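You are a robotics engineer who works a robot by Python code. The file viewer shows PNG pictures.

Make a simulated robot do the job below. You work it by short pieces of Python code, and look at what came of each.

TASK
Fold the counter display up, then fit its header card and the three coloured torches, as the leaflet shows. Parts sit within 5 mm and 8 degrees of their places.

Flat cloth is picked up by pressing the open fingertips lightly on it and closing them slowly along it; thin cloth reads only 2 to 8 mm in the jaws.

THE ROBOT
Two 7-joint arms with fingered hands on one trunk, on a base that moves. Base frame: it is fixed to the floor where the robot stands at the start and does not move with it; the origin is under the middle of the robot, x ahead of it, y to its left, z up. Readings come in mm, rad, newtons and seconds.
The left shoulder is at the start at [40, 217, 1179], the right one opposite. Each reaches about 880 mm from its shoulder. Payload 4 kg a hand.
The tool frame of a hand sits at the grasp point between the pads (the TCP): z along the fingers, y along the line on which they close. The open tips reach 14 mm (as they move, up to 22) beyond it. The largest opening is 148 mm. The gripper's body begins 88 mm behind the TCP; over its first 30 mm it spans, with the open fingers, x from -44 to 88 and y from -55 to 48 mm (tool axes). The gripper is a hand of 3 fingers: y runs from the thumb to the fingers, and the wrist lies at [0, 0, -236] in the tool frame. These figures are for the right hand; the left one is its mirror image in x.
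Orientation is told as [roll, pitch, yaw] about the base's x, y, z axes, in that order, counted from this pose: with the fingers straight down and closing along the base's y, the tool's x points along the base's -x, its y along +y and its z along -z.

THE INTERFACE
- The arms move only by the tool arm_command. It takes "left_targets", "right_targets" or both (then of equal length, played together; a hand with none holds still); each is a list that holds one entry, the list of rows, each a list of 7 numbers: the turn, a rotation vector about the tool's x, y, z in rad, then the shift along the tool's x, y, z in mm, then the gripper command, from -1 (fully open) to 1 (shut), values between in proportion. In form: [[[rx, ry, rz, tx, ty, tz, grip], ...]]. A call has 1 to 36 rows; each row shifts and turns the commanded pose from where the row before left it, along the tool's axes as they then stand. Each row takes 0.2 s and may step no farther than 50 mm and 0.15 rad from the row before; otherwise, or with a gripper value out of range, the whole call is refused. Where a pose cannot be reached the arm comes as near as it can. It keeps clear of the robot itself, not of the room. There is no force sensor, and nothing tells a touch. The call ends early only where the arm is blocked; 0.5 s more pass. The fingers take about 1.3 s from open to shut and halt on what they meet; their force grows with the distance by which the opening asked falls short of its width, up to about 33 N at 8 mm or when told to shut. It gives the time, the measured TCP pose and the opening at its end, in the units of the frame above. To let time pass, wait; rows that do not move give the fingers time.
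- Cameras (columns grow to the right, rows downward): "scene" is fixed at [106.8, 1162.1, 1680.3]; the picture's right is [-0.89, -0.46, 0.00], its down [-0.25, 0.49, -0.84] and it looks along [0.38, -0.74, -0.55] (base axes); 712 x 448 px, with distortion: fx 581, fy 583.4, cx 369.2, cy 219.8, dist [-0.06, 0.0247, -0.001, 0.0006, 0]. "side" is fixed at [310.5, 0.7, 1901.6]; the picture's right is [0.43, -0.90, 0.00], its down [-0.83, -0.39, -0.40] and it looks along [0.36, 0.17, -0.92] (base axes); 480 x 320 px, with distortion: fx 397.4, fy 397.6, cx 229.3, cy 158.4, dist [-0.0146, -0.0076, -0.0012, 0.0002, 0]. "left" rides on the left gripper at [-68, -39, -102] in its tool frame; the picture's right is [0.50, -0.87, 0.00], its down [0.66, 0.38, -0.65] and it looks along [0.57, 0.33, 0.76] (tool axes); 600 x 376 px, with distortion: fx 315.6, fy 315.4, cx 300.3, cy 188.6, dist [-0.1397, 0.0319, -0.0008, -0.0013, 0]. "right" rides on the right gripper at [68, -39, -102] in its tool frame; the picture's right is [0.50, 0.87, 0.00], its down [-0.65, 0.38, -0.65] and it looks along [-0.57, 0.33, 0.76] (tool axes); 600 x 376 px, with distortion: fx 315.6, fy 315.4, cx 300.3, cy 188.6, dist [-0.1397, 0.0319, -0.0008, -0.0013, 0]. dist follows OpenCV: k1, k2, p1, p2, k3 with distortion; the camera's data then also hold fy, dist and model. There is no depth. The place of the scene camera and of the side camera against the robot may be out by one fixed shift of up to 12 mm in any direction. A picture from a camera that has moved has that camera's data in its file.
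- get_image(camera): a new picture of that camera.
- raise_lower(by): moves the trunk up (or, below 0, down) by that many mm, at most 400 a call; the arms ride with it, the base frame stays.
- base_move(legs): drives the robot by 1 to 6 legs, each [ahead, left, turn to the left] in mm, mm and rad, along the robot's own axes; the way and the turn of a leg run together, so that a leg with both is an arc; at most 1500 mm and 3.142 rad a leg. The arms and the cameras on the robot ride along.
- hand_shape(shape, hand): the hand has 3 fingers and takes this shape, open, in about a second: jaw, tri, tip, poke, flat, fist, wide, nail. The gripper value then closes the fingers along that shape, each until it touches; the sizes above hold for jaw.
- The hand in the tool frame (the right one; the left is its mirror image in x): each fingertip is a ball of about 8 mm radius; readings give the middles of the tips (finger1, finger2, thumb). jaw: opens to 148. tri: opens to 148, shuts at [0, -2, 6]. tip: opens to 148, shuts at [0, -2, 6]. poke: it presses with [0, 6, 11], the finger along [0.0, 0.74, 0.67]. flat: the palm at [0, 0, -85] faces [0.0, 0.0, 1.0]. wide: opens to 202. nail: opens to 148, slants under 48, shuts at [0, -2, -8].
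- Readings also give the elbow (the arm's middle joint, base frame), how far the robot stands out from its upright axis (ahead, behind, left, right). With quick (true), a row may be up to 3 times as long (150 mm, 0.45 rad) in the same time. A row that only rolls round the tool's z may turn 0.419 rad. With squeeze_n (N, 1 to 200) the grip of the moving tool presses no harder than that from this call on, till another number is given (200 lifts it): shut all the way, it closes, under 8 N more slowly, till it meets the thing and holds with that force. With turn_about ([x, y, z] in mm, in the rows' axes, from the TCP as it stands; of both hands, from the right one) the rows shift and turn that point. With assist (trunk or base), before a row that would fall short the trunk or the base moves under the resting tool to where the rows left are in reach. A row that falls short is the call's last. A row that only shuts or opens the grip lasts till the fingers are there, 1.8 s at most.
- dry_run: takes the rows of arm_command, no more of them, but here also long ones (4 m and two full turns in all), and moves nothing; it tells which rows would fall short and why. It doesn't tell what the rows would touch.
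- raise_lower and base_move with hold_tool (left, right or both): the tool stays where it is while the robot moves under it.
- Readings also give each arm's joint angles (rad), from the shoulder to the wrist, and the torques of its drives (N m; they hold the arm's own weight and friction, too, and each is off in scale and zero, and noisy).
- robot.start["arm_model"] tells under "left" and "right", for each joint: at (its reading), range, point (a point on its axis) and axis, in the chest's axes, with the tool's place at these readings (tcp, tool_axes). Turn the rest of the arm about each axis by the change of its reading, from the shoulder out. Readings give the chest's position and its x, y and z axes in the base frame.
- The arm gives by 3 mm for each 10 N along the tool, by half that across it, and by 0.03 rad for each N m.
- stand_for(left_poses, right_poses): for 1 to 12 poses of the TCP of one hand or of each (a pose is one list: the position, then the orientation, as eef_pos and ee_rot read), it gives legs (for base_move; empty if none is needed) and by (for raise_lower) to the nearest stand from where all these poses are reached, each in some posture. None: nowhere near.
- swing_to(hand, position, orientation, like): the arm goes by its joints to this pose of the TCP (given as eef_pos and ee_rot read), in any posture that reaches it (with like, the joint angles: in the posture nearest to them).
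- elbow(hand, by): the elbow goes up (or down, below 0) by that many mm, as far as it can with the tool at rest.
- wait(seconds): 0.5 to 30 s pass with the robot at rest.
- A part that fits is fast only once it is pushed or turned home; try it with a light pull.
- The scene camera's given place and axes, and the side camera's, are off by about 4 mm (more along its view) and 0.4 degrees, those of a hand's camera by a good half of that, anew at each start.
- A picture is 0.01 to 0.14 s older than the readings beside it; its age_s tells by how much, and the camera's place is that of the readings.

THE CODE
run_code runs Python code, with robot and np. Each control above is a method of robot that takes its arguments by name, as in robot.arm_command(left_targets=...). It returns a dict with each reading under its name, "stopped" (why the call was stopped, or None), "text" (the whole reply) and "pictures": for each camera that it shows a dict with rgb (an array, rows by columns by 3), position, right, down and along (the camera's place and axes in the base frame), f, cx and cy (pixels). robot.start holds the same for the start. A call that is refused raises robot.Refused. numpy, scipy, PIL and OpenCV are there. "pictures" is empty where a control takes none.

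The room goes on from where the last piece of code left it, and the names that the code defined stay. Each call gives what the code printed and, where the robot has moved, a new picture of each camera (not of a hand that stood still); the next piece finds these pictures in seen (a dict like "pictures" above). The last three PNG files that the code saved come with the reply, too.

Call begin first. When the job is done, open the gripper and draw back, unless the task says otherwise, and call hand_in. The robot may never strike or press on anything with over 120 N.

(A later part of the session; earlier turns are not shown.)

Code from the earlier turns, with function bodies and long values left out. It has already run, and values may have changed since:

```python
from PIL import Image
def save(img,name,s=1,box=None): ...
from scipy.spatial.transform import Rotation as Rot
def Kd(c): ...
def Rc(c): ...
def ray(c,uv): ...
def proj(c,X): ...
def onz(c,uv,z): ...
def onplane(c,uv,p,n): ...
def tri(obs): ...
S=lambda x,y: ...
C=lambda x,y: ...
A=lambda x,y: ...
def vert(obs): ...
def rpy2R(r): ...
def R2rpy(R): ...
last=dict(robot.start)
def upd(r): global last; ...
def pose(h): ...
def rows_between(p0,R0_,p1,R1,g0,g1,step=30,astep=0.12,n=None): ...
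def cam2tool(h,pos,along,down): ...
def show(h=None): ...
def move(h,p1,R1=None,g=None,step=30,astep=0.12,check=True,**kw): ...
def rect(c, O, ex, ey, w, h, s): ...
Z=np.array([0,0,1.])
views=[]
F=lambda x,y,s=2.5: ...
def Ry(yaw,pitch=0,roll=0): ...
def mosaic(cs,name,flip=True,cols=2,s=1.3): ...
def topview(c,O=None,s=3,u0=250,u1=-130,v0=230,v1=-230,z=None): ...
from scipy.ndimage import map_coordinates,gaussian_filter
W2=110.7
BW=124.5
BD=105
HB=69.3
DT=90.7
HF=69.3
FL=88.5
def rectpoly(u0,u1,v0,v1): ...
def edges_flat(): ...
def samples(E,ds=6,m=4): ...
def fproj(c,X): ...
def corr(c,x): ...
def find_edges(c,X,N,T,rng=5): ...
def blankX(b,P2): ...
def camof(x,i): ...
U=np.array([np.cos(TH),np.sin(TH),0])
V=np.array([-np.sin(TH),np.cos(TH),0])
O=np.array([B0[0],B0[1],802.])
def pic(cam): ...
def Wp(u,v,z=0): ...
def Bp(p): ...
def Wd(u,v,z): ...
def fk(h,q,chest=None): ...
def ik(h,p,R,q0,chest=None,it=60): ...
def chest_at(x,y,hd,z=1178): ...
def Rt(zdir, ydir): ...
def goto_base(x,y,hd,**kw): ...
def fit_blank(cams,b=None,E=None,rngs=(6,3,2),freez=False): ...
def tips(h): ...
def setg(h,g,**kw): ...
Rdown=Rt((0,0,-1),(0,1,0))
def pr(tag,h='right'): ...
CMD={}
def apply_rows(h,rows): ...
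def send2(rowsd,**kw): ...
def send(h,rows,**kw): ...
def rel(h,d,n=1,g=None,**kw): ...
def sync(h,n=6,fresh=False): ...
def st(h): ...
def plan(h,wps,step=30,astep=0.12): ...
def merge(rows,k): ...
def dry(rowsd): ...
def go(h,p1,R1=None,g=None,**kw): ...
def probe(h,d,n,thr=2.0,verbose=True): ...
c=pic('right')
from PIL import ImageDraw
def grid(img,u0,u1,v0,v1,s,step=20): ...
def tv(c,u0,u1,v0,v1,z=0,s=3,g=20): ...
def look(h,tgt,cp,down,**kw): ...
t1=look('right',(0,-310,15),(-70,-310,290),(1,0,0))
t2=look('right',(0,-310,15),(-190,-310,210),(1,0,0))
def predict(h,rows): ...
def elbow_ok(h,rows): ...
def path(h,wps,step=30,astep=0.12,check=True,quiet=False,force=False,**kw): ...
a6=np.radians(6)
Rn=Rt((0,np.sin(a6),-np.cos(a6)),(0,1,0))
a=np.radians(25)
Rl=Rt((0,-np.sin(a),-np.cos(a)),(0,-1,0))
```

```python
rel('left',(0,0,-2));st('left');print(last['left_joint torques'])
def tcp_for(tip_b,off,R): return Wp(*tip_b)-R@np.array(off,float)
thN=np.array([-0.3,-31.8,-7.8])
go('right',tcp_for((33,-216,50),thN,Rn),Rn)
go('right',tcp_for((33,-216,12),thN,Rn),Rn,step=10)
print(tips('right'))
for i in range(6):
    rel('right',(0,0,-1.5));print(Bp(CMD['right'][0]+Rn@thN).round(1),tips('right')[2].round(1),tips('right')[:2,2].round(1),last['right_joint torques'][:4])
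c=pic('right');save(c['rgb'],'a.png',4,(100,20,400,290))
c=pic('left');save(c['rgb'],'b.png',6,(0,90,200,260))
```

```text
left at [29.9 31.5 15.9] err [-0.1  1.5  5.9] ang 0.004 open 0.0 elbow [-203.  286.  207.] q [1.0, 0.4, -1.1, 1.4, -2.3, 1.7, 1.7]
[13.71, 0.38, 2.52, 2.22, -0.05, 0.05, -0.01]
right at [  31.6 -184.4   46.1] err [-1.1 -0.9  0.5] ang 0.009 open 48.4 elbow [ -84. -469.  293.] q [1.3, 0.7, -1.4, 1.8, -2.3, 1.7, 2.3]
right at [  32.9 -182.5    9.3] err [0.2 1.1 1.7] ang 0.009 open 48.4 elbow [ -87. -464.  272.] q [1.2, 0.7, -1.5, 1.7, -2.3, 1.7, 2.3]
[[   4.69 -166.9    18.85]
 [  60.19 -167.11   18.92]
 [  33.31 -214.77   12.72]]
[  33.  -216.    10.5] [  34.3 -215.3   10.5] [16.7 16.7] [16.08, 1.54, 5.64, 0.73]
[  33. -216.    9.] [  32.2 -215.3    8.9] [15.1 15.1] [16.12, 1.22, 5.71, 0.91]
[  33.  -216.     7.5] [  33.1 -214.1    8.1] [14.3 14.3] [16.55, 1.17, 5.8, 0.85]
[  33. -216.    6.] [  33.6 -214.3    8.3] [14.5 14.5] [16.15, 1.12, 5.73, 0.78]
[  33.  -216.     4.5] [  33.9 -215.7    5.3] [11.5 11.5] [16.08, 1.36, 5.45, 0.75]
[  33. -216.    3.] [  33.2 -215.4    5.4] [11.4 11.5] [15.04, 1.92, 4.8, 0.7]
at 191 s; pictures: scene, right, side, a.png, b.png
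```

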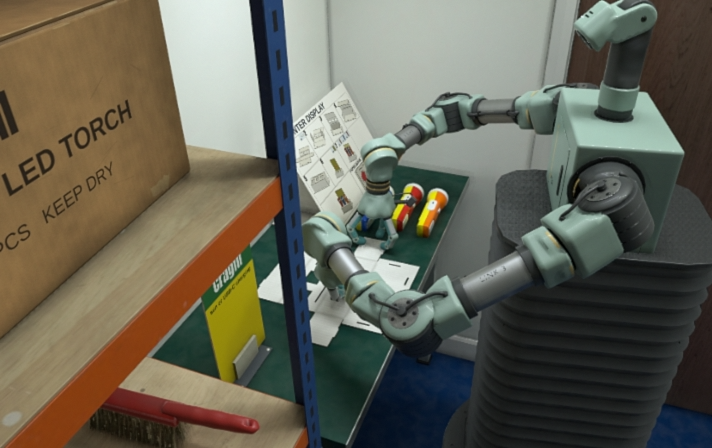

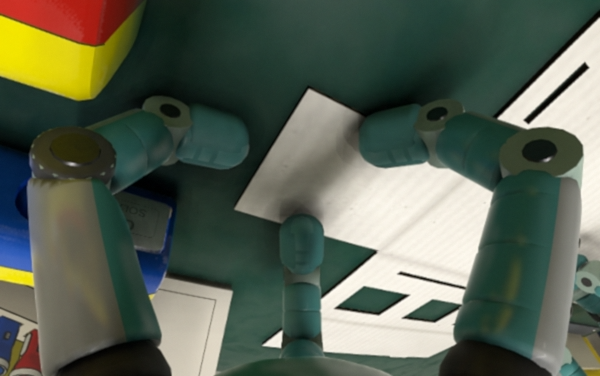

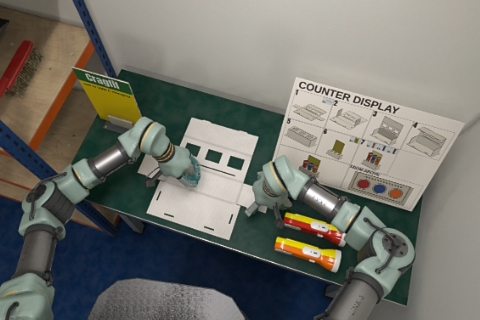

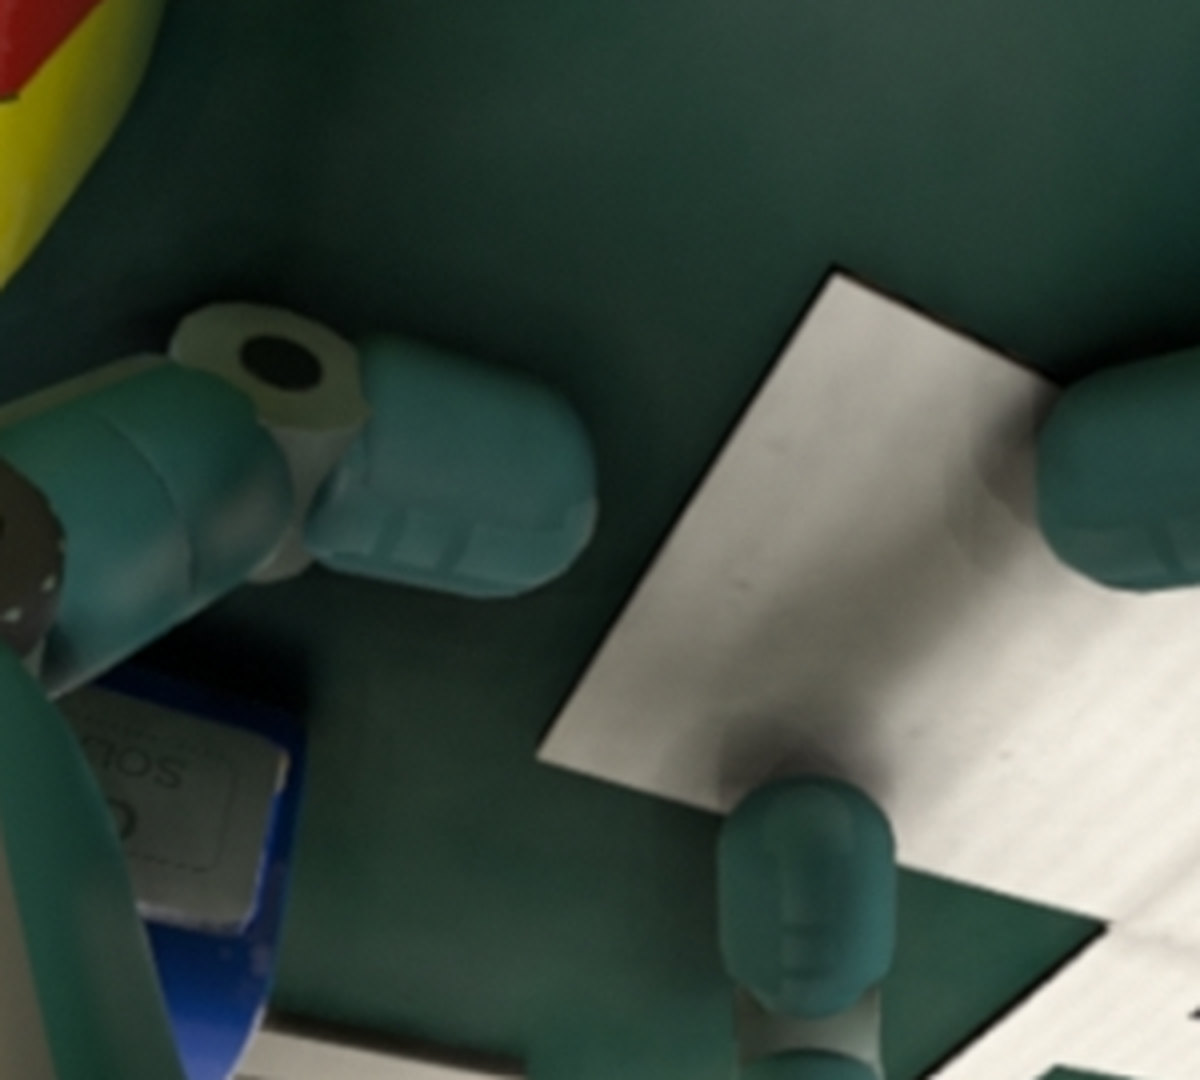

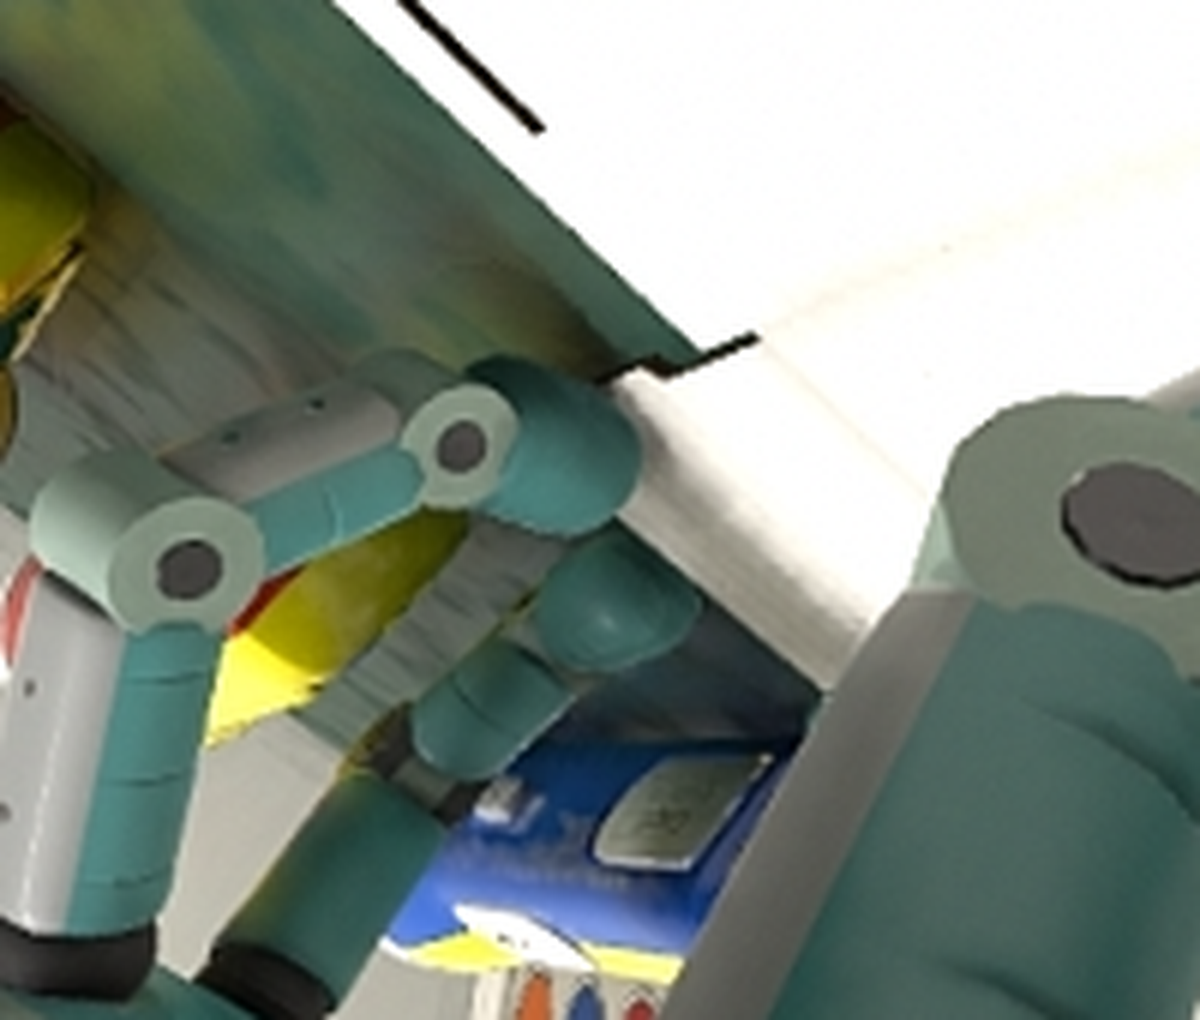

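```python
ims=[]
def cropR(): 
    c=pic('right');return c['rgb'][40:280,140:400]
for i in range(7):
    rel('right',(0,2,0));print(Bp(CMD['right'][0]+Rn@thN).round(1),tips('right')[2].round(1),last['right_fingertips'][2],last['right_joint torques'][:5],Bp(pose('left')[0]).round(1))
    if i in(3,5,6): ims.append(cropR())
for i in range(3):
    rel('right',(0,0.3,4),n=2);print(Bp(CMD['right'][0]+Rn@thN).round(1),tips('right')[2].round(1),last['right_fingertips'][2],last['right_joint torques'][:5])
    ims.append(cropR())
mosaic(ims,'a.png',flip=False,cols=3,s=2)
c=pic('left');save(c['rgb'],'b.png',6,(0,90,200,260))
```

```text
[  33. -214.    3.] [  33.6 -215.     4. ] [-0.5, -31.7, -7.0] [15.1, 0.73, 4.53, 0.71, 0.23] [29.9 31.4 15.9]
[  33. -212.    3.] [  33.5 -214.8    4.1] [-0.5, -31.7, -7.0] [15.61, 0.34, 4.65, 0.82, 0.25] [29.9 31.4 15.9]
[  33. -210.    3.] [  32.7 -213.     4.9] [0.2, -33.1, -6.5] [14.52, -0.23, 4.23, 0.96, 0.44] [29.9 31.4 15.9]
[  33. -208.    3.] [  32.6 -208.     5. ] [-0.5, -31.0, -6.7] [15.12, 0.45, 5.11, 1.08, 0.38] [29.9 31.4 15.9]
[  33. -206.    3.] [  32.9 -206.4    4.5] [0.3, -31.5, -6.7] [15.14, 0.17, 4.28, 0.45, 0.19] [29.9 31.4 15.9]
[  33. -204.    3.] [  33.3 -206.6    5. ] [-1.2, -33.0, -7.1] [15.51, 0.02, 5.11, 1.07, 0.45] [29.9 31.4 15.9]
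[  33. -202.    3.] [  32.5 -203.7    5.9] [0.1, -32.9, -7.1] [15.08, -0.37, 4.78, 1.39, 0.47] [29.9 31.4 15.9]
[  33.  -201.7    7. ] [  33.1 -204.     5.9] [0.3, -32.6, -6.0] [16.0, 0.46, 6.33, 1.85, 0.46]
[  33.  -201.4   11. ] [  32.  -203.8    9.1] [-0.4, -33.4, -5.3] [17.27, 0.34, 6.24, 1.87, 0.57]
[  33.  -201.1   15. ] [  32.1 -203.5   13.1] [-0.4, -33.4, -5.3] [17.77, -0.44, 6.6, 1.19, 0.26]
at 197 s; pictures: scene, right, side, a.png, b.png
```

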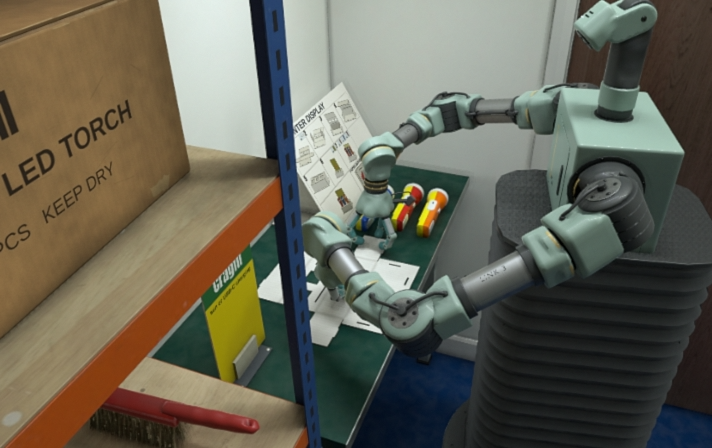

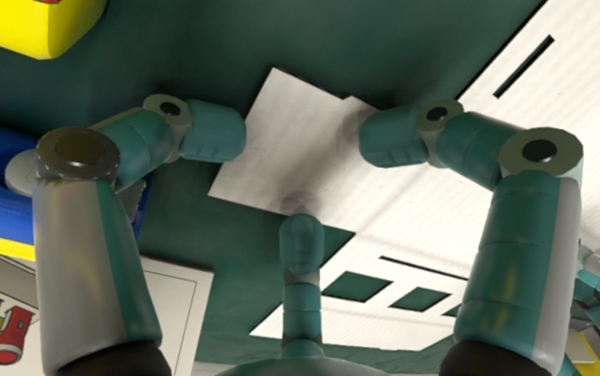

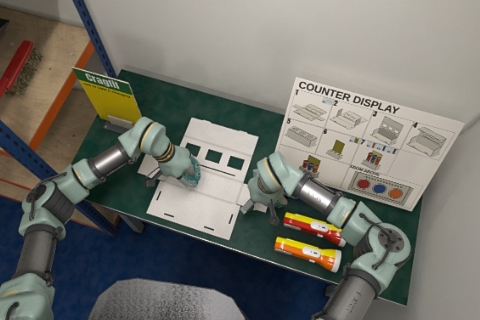

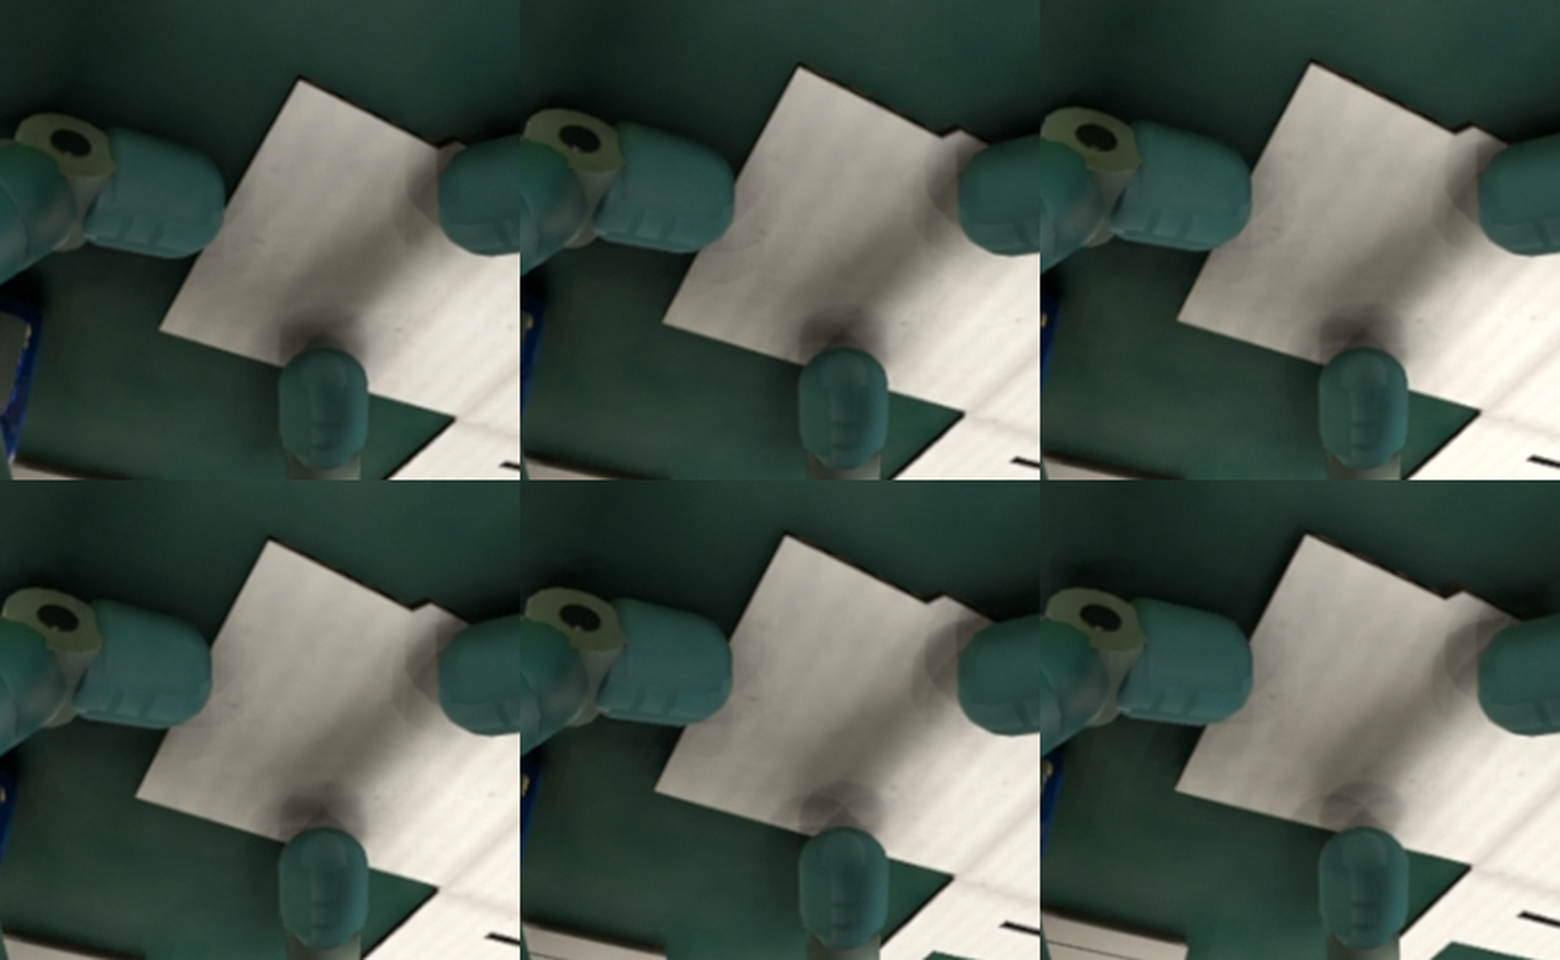

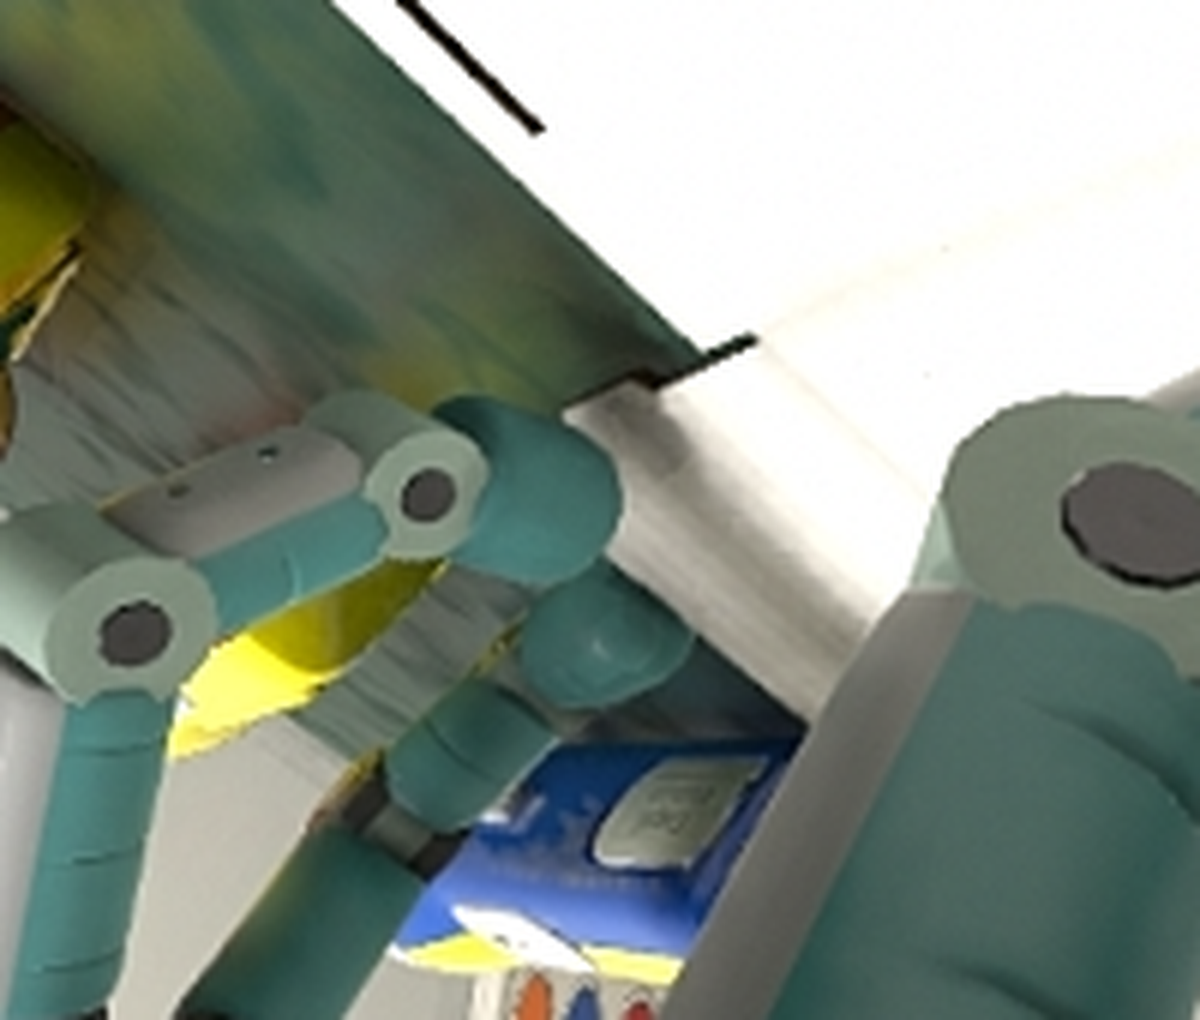

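```python
def flap_tip(th,s=-1,r=86.8,u=33):
    t=np.radians(th);return np.array([u,s*(W2+r*np.cos(t)+4.0),-1.0+r*np.sin(t)+5.5])
print(flap_tip(7))
wps=[(tcp_for(flap_tip(t),thN,Rn),Rn) for t in np.arange(10,61,2.5)]
path('right',wps);print(tips('right')[2],flap_tip(60),last['right_fingertips'],last['right_joint torques'],last['left_joint torques']);st('left')
c=pic('left');save(c['rgb'][::-1,::-1],'b.png',4,(300,30,600,300))
```

```text
[  33.   -200.85   15.08]
right at [  31.5 -126.6   79.3] err [-1.2 -0.9  4.1] ang 0.009 open 45.5 elbow [ -60. -413.  307.] q [1.4, 0.5, -1.4, 1.7, -2.3, 1.8, 2.3]
[  31.88 -156.78   84.61] [  33.   -158.1    79.67] [[28.2, 16.5, -7.9], [-27.3, 16.4, -7.7], [-0.6, -29.5, -8.3]] [14.67, -2.13, 4.62, 0.76, 0.35, -0.87, 0.1] [12.69, 0.4, 3.27, 3.01, 0.06, 0.05, 0.0]
left at [29.9 31.4 15.9] err [-0.1  1.4  5.9] ang 0.004 open 0.0 elbow [-203.  286.  207.] q [1.0, 0.4, -1.1, 1.4, -2.3, 1.7, 1.7]
at 202 s; pictures: scene, right, side, b.png
```

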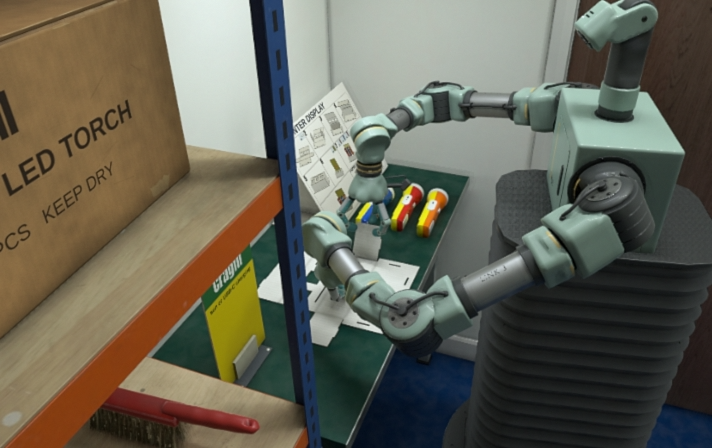

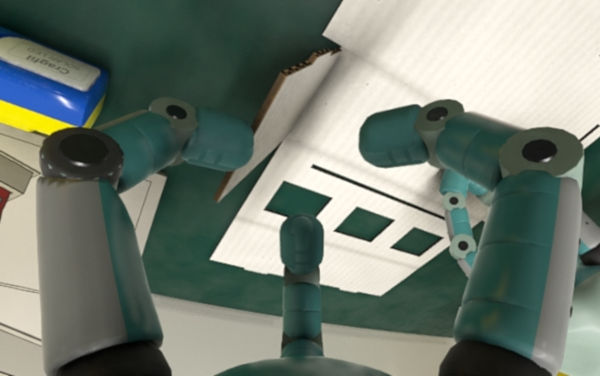

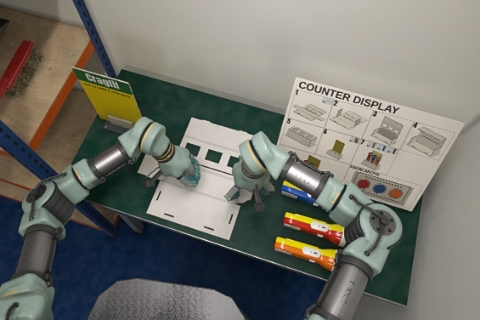

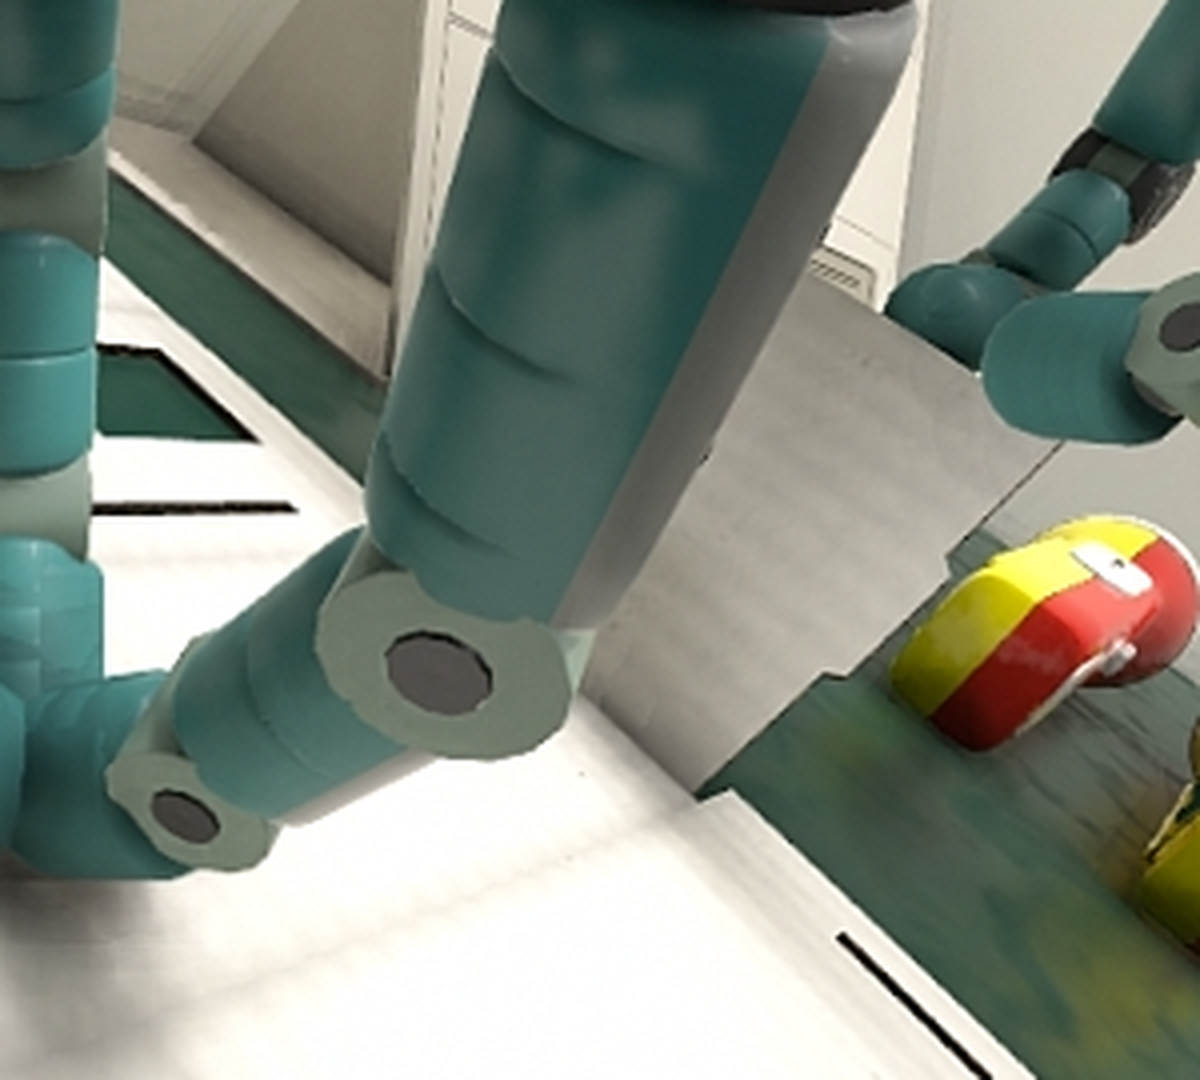

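```python
TK=3.0
def rot_about(p,ax,a):
    R=Rot.from_rotvec(np.array(ax,float)*a).as_matrix();T=np.eye(4);T[:3,:3]=R;T[:3,3]=np.array(p)-R@np.array(p);return T
HZ=-1.5
def frames(s):
    d=np.radians
    Tb=np.eye(4);Tb[:3,:3]=Rot.from_euler('z',d(s.get('yaw',0))).as_matrix();Tb[:3,3]=[s.get('du',0),s.get('dv',0),0]
    Tk=Tb@rot_about((0,0,HZ),(0,-1,0),d(s['back']))
    Tt=Tk@rot_about((HB,0,HZ),(0,-1,0),d(s['top']))
    Tf=Tt@rot_about((HB+DT,0,HZ),(0,-1,0),d(s['front']))
    Tl=Tk@rot_about((0,W2,HZ),(1,0,0),d(s['L']));Tr=Tk@rot_about((0,-W2,HZ),(-1,0,0),d(s['R']))
    return dict(base=Tb,back=Tk,top=Tt,front=Tf,L=Tl,R=Tr)
uT=HB+DT+HF
POLY={'base':[[(0,W2),(0,BW),(-BD,BW),(-BD,-BW),(0,-BW),(0,-W2)]]+[rectpoly(-60,-30.5,s*108.3,s*112.8)+[(-60,s*108.3)] for s in(1,-1)]+[rectpoly(-92.8,-88.3,s*45.3,s*74.8)+[(-92.8,s*45.3)] for s in(1,-1)],
'back':[[(0,W2),(0,-W2)]],
'top':[[(HB,W2),(HB+DT,W2),(HB+DT,-W2),(HB,-W2),(HB,W2)],rectpoly(81.3,84.8,-80.5,80.5)+[(81.3,-80.5)]]+[rectpoly(104.7,141.3,vc-22.65,vc+22.65)+[(104.7,vc-22.65)] for vc in(-70.5,0,70.5)],
'front':[[(HB+DT,W2),(uT,W2),(uT,74),(uT+3,73),(uT+3,47),(uT,46),(uT,-46),(uT+3,-47),(uT+3,-73),(uT,-74),(uT,-W2),(HB+DT,-W2)]]}
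for k,s in(('L',1),('R',-1)): POLY[k]=[[(1.2,s*W2),(1.2,s*(W2+31)),(-1.8,s*(W2+32)),(-1.8,s*(W2+58)),(1.2,s*(W2+59)),(1.2,s*(W2+FL)),(HB-1.2,s*(W2+FL)),(HB-1.2,s*W2),(1.2,s*W2)]]
def mp(s,k,u,v,z=0): return (frames(s)[k]@np.array([u,v,z,1.]))[:3]
def B2W(Xb): return O+np.atleast_2d(Xb)@np.array([U,V,Z])
def overlay(c,s,sc=3,box=None,parts=None,flip=None,zs=(0,),pts=()):
    H,Wd_=c['rgb'].shape[:2]
    if box is None: box=(0,0,Wd_,H)
    im=Image.fromarray(c['rgb'][box[1]:box[3],box[0]:box[2]]).resize((int((box[2]-box[0])*sc),int((box[3]-box[1])*sc)),Image.BICUBIC)
    d=ImageDraw.Draw(im,'RGBA');Fm=frames(s) if s else {}
    for k in (parts or POLY) if s else []:
        for pl in POLY[k]:
            for z in zs:
                for a,b in zip(pl[:-1],pl[1:]):
                    q=np.array([[*(np.array(a)+(np.array(b)-np.array(a))*t),z,1] for t in np.linspace(0,1,9)])@Fm[k].T
                    uv=fproj(c,B2W(q[:,:3]))
                    if (uv<-900).any(): continue
                    uv=(uv+0.5-np.array(box[:2]))*sc
                    d.line([tuple(t) for t in uv],fill=(255,0,0,200) if z==0 else (0,120,255,200),width=1)
    for p_ in pts:
        uv=(fproj(c,B2W(p_))[0]+0.5-np.array(box[:2]))*sc;d.ellipse([uv[0]-3,uv[1]-3,uv[0]+3,uv[1]+3],outline=(255,0,255,255))
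    im=np.array(im)
    if flip is None: flip=c.get('name') in('left','right') and c['down'][2]>0
    return im[::-1,::-1] if flip else im
ST=dict(back=0,top=0,front=0,L=0,R=60)
rel('right',(0,-5,7),n=3);rel('right',(0,-25,5),n=5);st('right')
c=pic('right');cS=pic('scene');cD=pic('side')
def scan(cams,s,key,vals,parts=None,zs=(0,-3)):
    G=[]
    for c in cams:
        g=c['rgb'].astype(float);gx=np.stack([gaussian_filter(g[...,k],0.8,order=(0,1)) for k in range(3)],-1);gy=np.stack([gaussian_filter(g[...,k],0.8,order=(1,0)) for k in range(3)],-1);G.append((gx,gy))
    A=[];Bq=[];KK=[]
    for k in parts or [key]:
        for pl in POLY[k]:
            for a,b in zip(pl[:-1],pl[1:]):
                a=np.array(a,float);b=np.array(b,float);Ln=np.linalg.norm(b-a)
                if Ln<8: continue
                for t in np.arange(2,Ln-1,2.):
                    for z in zs: A.append([*(a+(b-a)*t/Ln),z,1]);Bq.append([*(a+(b-a)*(t+1)/Ln),z,1]);KK.append(k)
    A=np.array(A);Bq=np.array(Bq);KK=np.array(KK);out=[]
    for v_ in vals:
        Fm=frames({**s,key:v_});XA=np.zeros((len(A),3));XB=XA.copy()
        for k in set(KK): m=KK==k;XA[m]=(A[m]@Fm[k].T)[:,:3];XB[m]=(Bq[m]@Fm[k].T)[:,:3]
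        sc_=[]
        for c,(gx,gy) in zip(cams,G):
            a=fproj(c,B2W(XA));t=fproj(c,B2W(XB))-a;ln_=np.linalg.norm(t,axis=1)+1e-9;t/=ln_[:,None]
            e=np.stack([map_coordinates(gx[...,k],[a[:,1],a[:,0]],order=1)*-t[:,1]+map_coordinates(gy[...,k],[a[:,1],a[:,0]],order=1)*t[:,0] for k in range(3)],1)
            sc_.append(np.mean(np.sqrt(np.minimum(np.abs(e).max(1),40))))
        out.append(sc_)
    out=np.array(out);best=vals[np.argmax(out.sum(1))]
    print(key,'best',round(float(best),1),'each',[round(float(vals[i]),1) for i in out.argmax(0)]);return float(best)
ST['R']=scan([c,cS,cD],ST,'R',np.arange(8,90,0.5))
save(overlay(c,ST,2.5,zs=(0,-3)),'a.png');save(overlay(cS,ST,6,(250,190,450,360)),'b.png')
```

```text
right at [  32.7 -154.1   87.3] err [-0.   1.5  0.1] ang 0.006 open 48.7 elbow [ -70. -443.  314.] q [1.4, 0.6, -1.4, 1.8, -2.3, 1.8, 2.3]
R best 36.5 each [38.0, 34.5, 89.0]
at 205 s; pictures: scene, right, side, a.png, b.png
```

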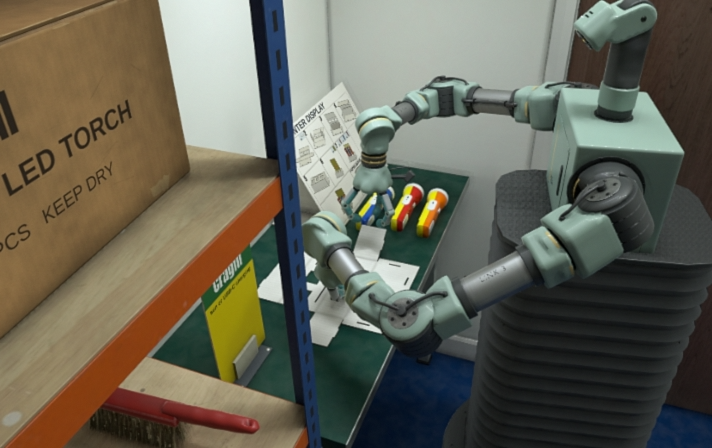

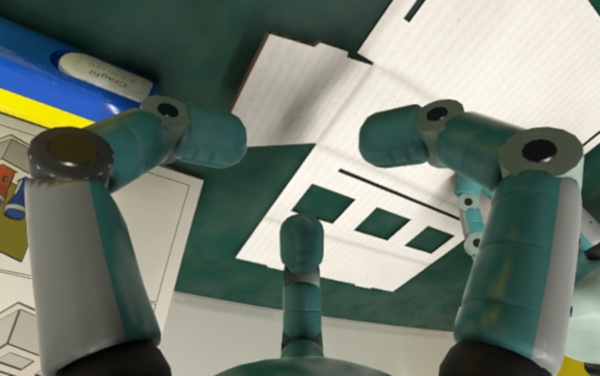

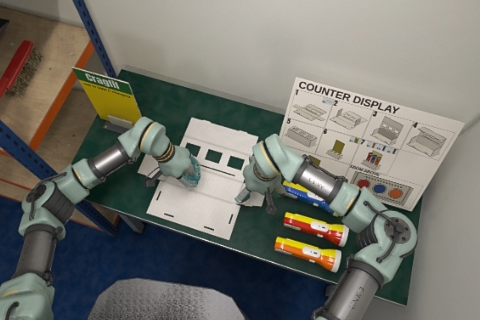

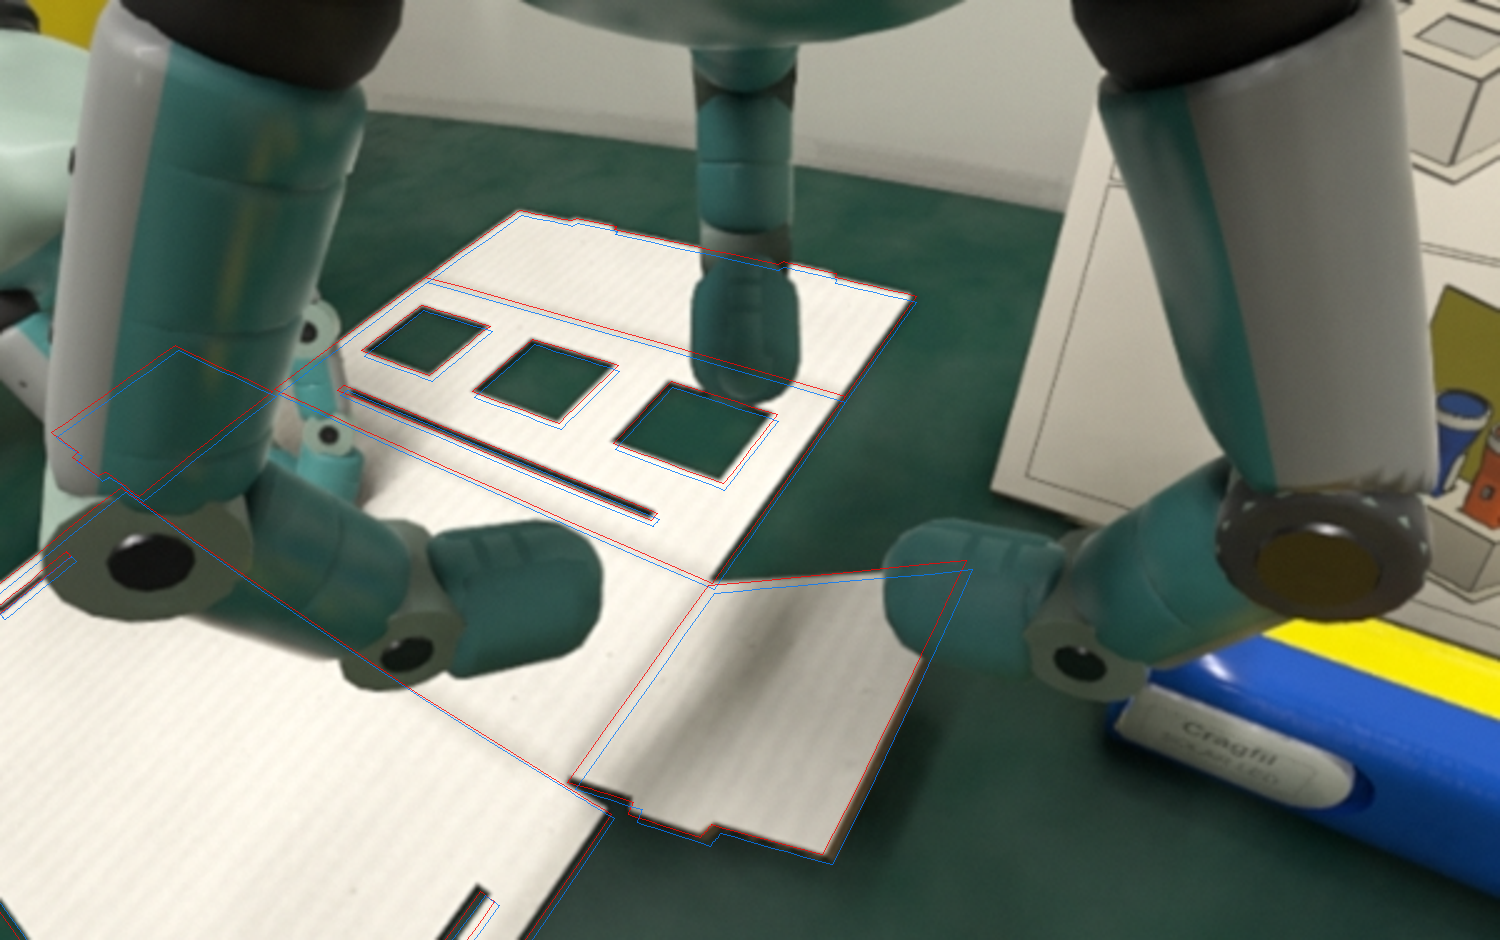

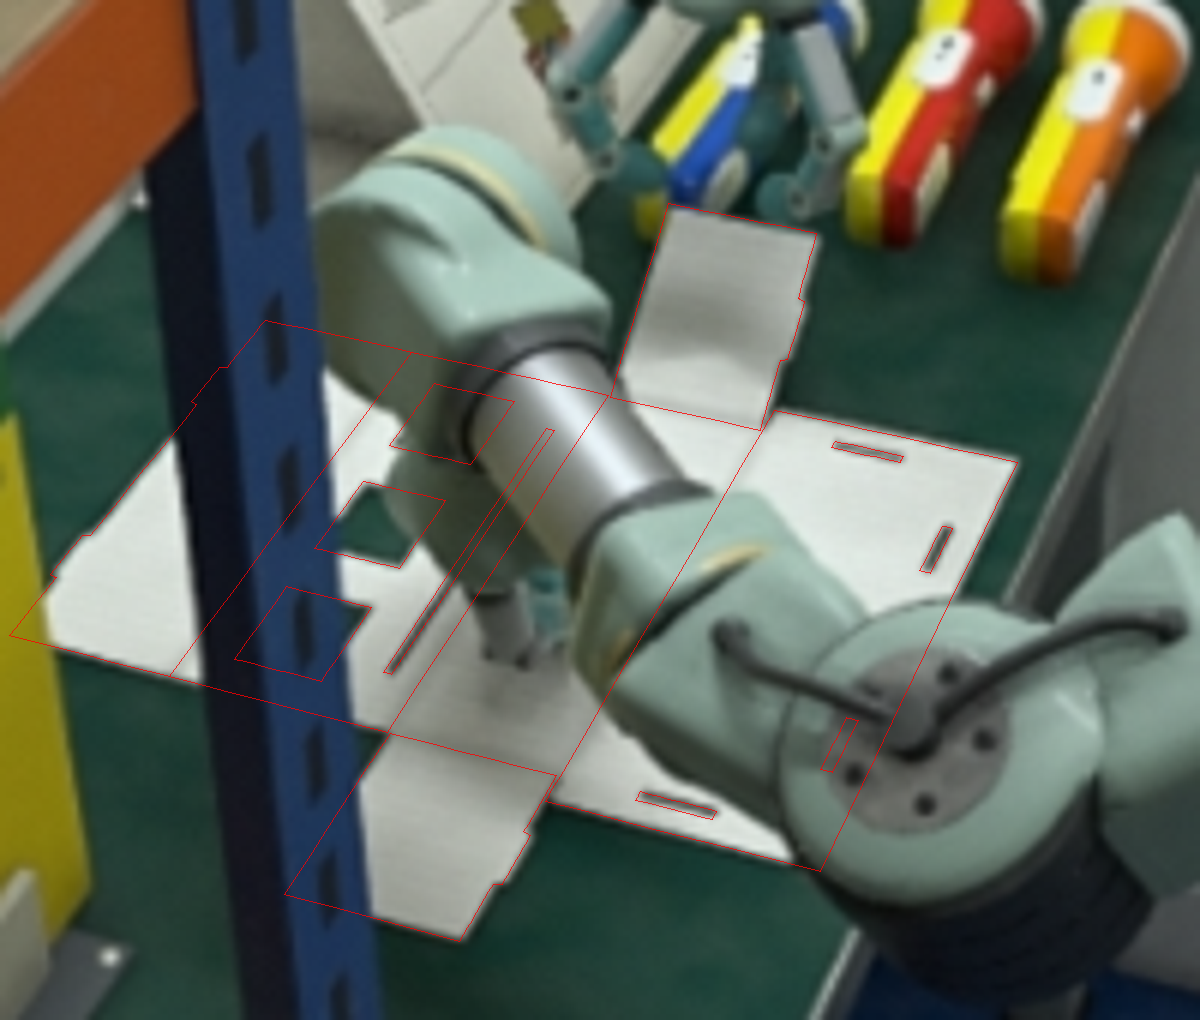

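```python
def flap_push(th,s=-1,r=77,u=33,off=9.5):
    t=np.radians(th);return np.array([u,s*(W2+r*np.cos(t)+off*np.sin(t)),HZ+r*np.sin(t)-off*np.cos(t)])
T_=lambda b:(tcp_for(b,thN,Rn),Rn)
path('right',[T_((33,-200,75)),T_((33,-198,36)),T_(flap_push(33))],step=12)
path('right',[T_(flap_push(t)) for t in np.arange(37,111,3.65)])
c=pic('right');cS=pic('scene');a1=scan([c,cS],ST,'R',np.arange(80,140,0.5));im1=overlay(c,{**ST,'R':a1},1.3,zs=(0,-3))
print(last['right_joint torques'],last['left_joint torques'],tips('right')[2],flap_push(110))
path('right',[T_(flap_push(t)) for t in np.arange(105,59,-5)])
c=pic('right');cS=pic('scene');ST['R']=scan([c,cS],ST,'R',np.arange(50,110,0.5))
mosaic([im1,overlay(c,ST,1.3,zs=(0,-3))],'a.png',s=1);save(overlay(cS,ST,6,(250,190,450,360)),'b.png')
```

```text
right at [  33.7 -149.7   30.2] err [ 1.  -1.7  2.2] ang 0.006 open 48.7 elbow [ -73. -436.  287.] q [1.3, 0.6, -1.5, 1.7, -2.3, 1.7, 2.3]
right at [ 33.9 -60.9  71.1] err [ 1.2 -0.   1.4] ang 0.006 open 48.8 elbow [ -48. -354.  302.] q [1.4, 0.4, -1.5, 1.6, -2.3, 1.8, 2.4]
R best 111.0 each [111.0, 110.5]
[18.03, -0.8, 5.95, 0.56, 0.13, -0.22, 0.14] [13.25, 0.5, 2.9, 2.09, -0.12, 0.05, -0.02] [ 33.73 -93.34  74.45] [ 33.   -93.29  74.11]
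right at [  31.6 -123.7   56. ] err [-1.1  1.3 -0. ] ang 0.007 open 48.7 elbow [ -63. -414.  296.] q [1.3, 0.5, -1.5, 1.7, -2.3, 1.8, 2.4]
R best 71.5 each [71.5, 70.0]
at 214 s; pictures: scene, right, side, a.png, b.png
```

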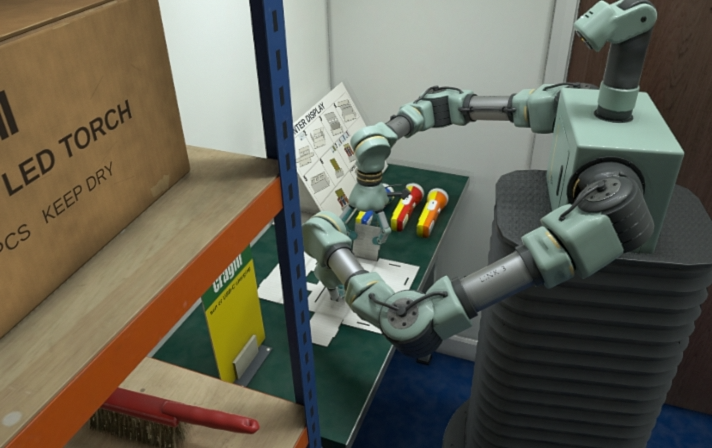

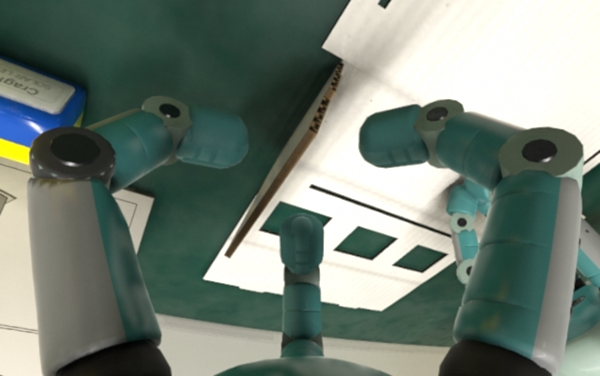

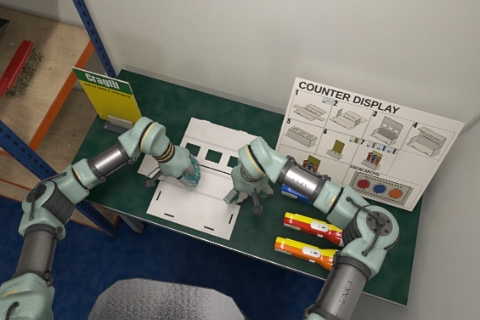

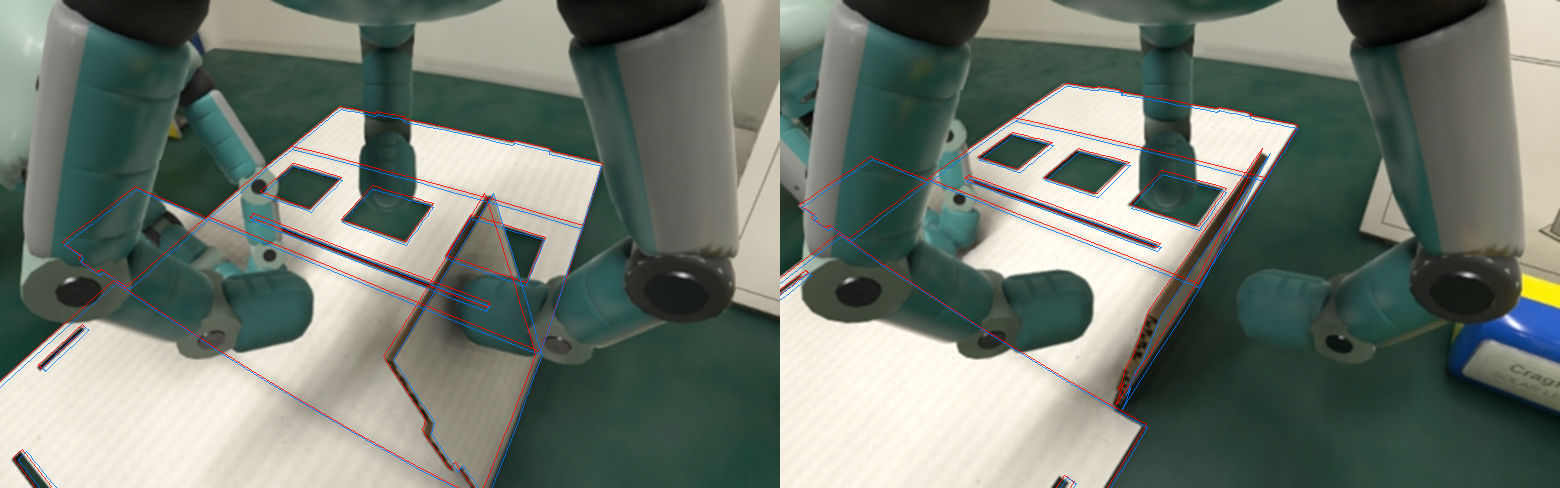

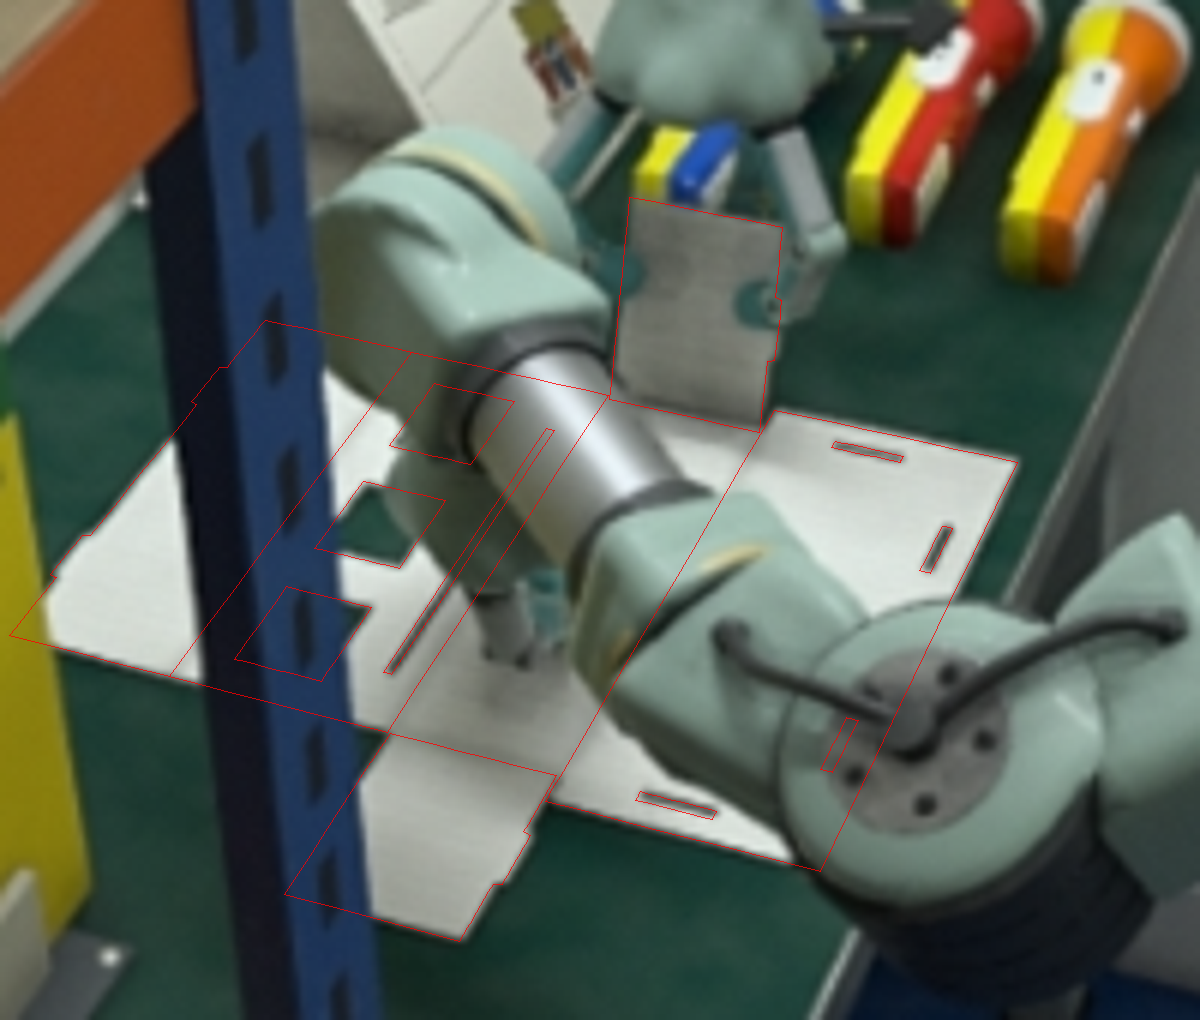

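```python
path('right',[T_(flap_push(68))]);setg('right',0.55);print(last['right_fingertips'])
thN=np.array([-0.2,-24.4,-8.3])
def overfold(h,key,s,amax,a0,aback,Rh,off,hold=0):
    Tt=lambda b:(tcp_for(b,off,Rh),Rh)
    n=int(np.ceil((amax-a0)/4))
    path(h,[Tt(flap_push(t,s)) for t in np.linspace(a0,amax,n+1)],quiet=True)
    if hold: upd(robot.wait(seconds=hold))
    c=pic(h);a1=scan([c],ST,key,np.arange(amax-15,amax+15,0.25));im1=overlay(c,{**ST,key:a1},1.3,zs=(0,-3))
    n=int(np.ceil((amax-aback)/5))
    path(h,[Tt(flap_push(t,s)) for t in np.linspace(amax,aback,n+1)[1:]],quiet=True)
    c=pic(h);cS=pic('scene');ST[key]=scan([c],ST,key,np.arange(aback,110,0.25))
    mosaic([im1,overlay(c,ST,1.3,zs=(0,-3))],'a.png',s=1)
overfold('right','R',-1,130,68,76,Rn,thN)
upd(robot.wait(seconds=10))
c=pic('right');scan([c],ST,'R',np.arange(70,110,0.25));st('right');st('left')
```

```text
right at [  32.8 -115.4   64.2] err [0.1 0.5 2.3] ang 0.007 open 48.7 elbow [ -62. -405.  302.] q [1.3, 0.5, -1.5, 1.7, -2.3, 1.8, 2.4]
[[17.7, 9.3, -10.4], [-18.6, 10.4, -10.3], [0.0, -22.3, -9.1]]
R best 131.0 each [131.0]
R best 89.5 each [89.5]
R best 89.5 each [89.5]
right at [  33.  -113.1   67. ] err [0.2 0.3 1.8] ang 0.007 open 33.7 elbow [ -59. -404.  305.] q [1.3, 0.5, -1.5, 1.7, -2.3, 1.8, 2.4]
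left at [29.9 31.3 15.8] err [-0.1  1.3  5.8] ang 0.004 open 0.0 elbow [-204.  285.  210.] q [1.0, 0.4, -1.1, 1.4, -2.3, 1.7, 1.7]
at 233 s; pictures: scene, right, side, a.png
```

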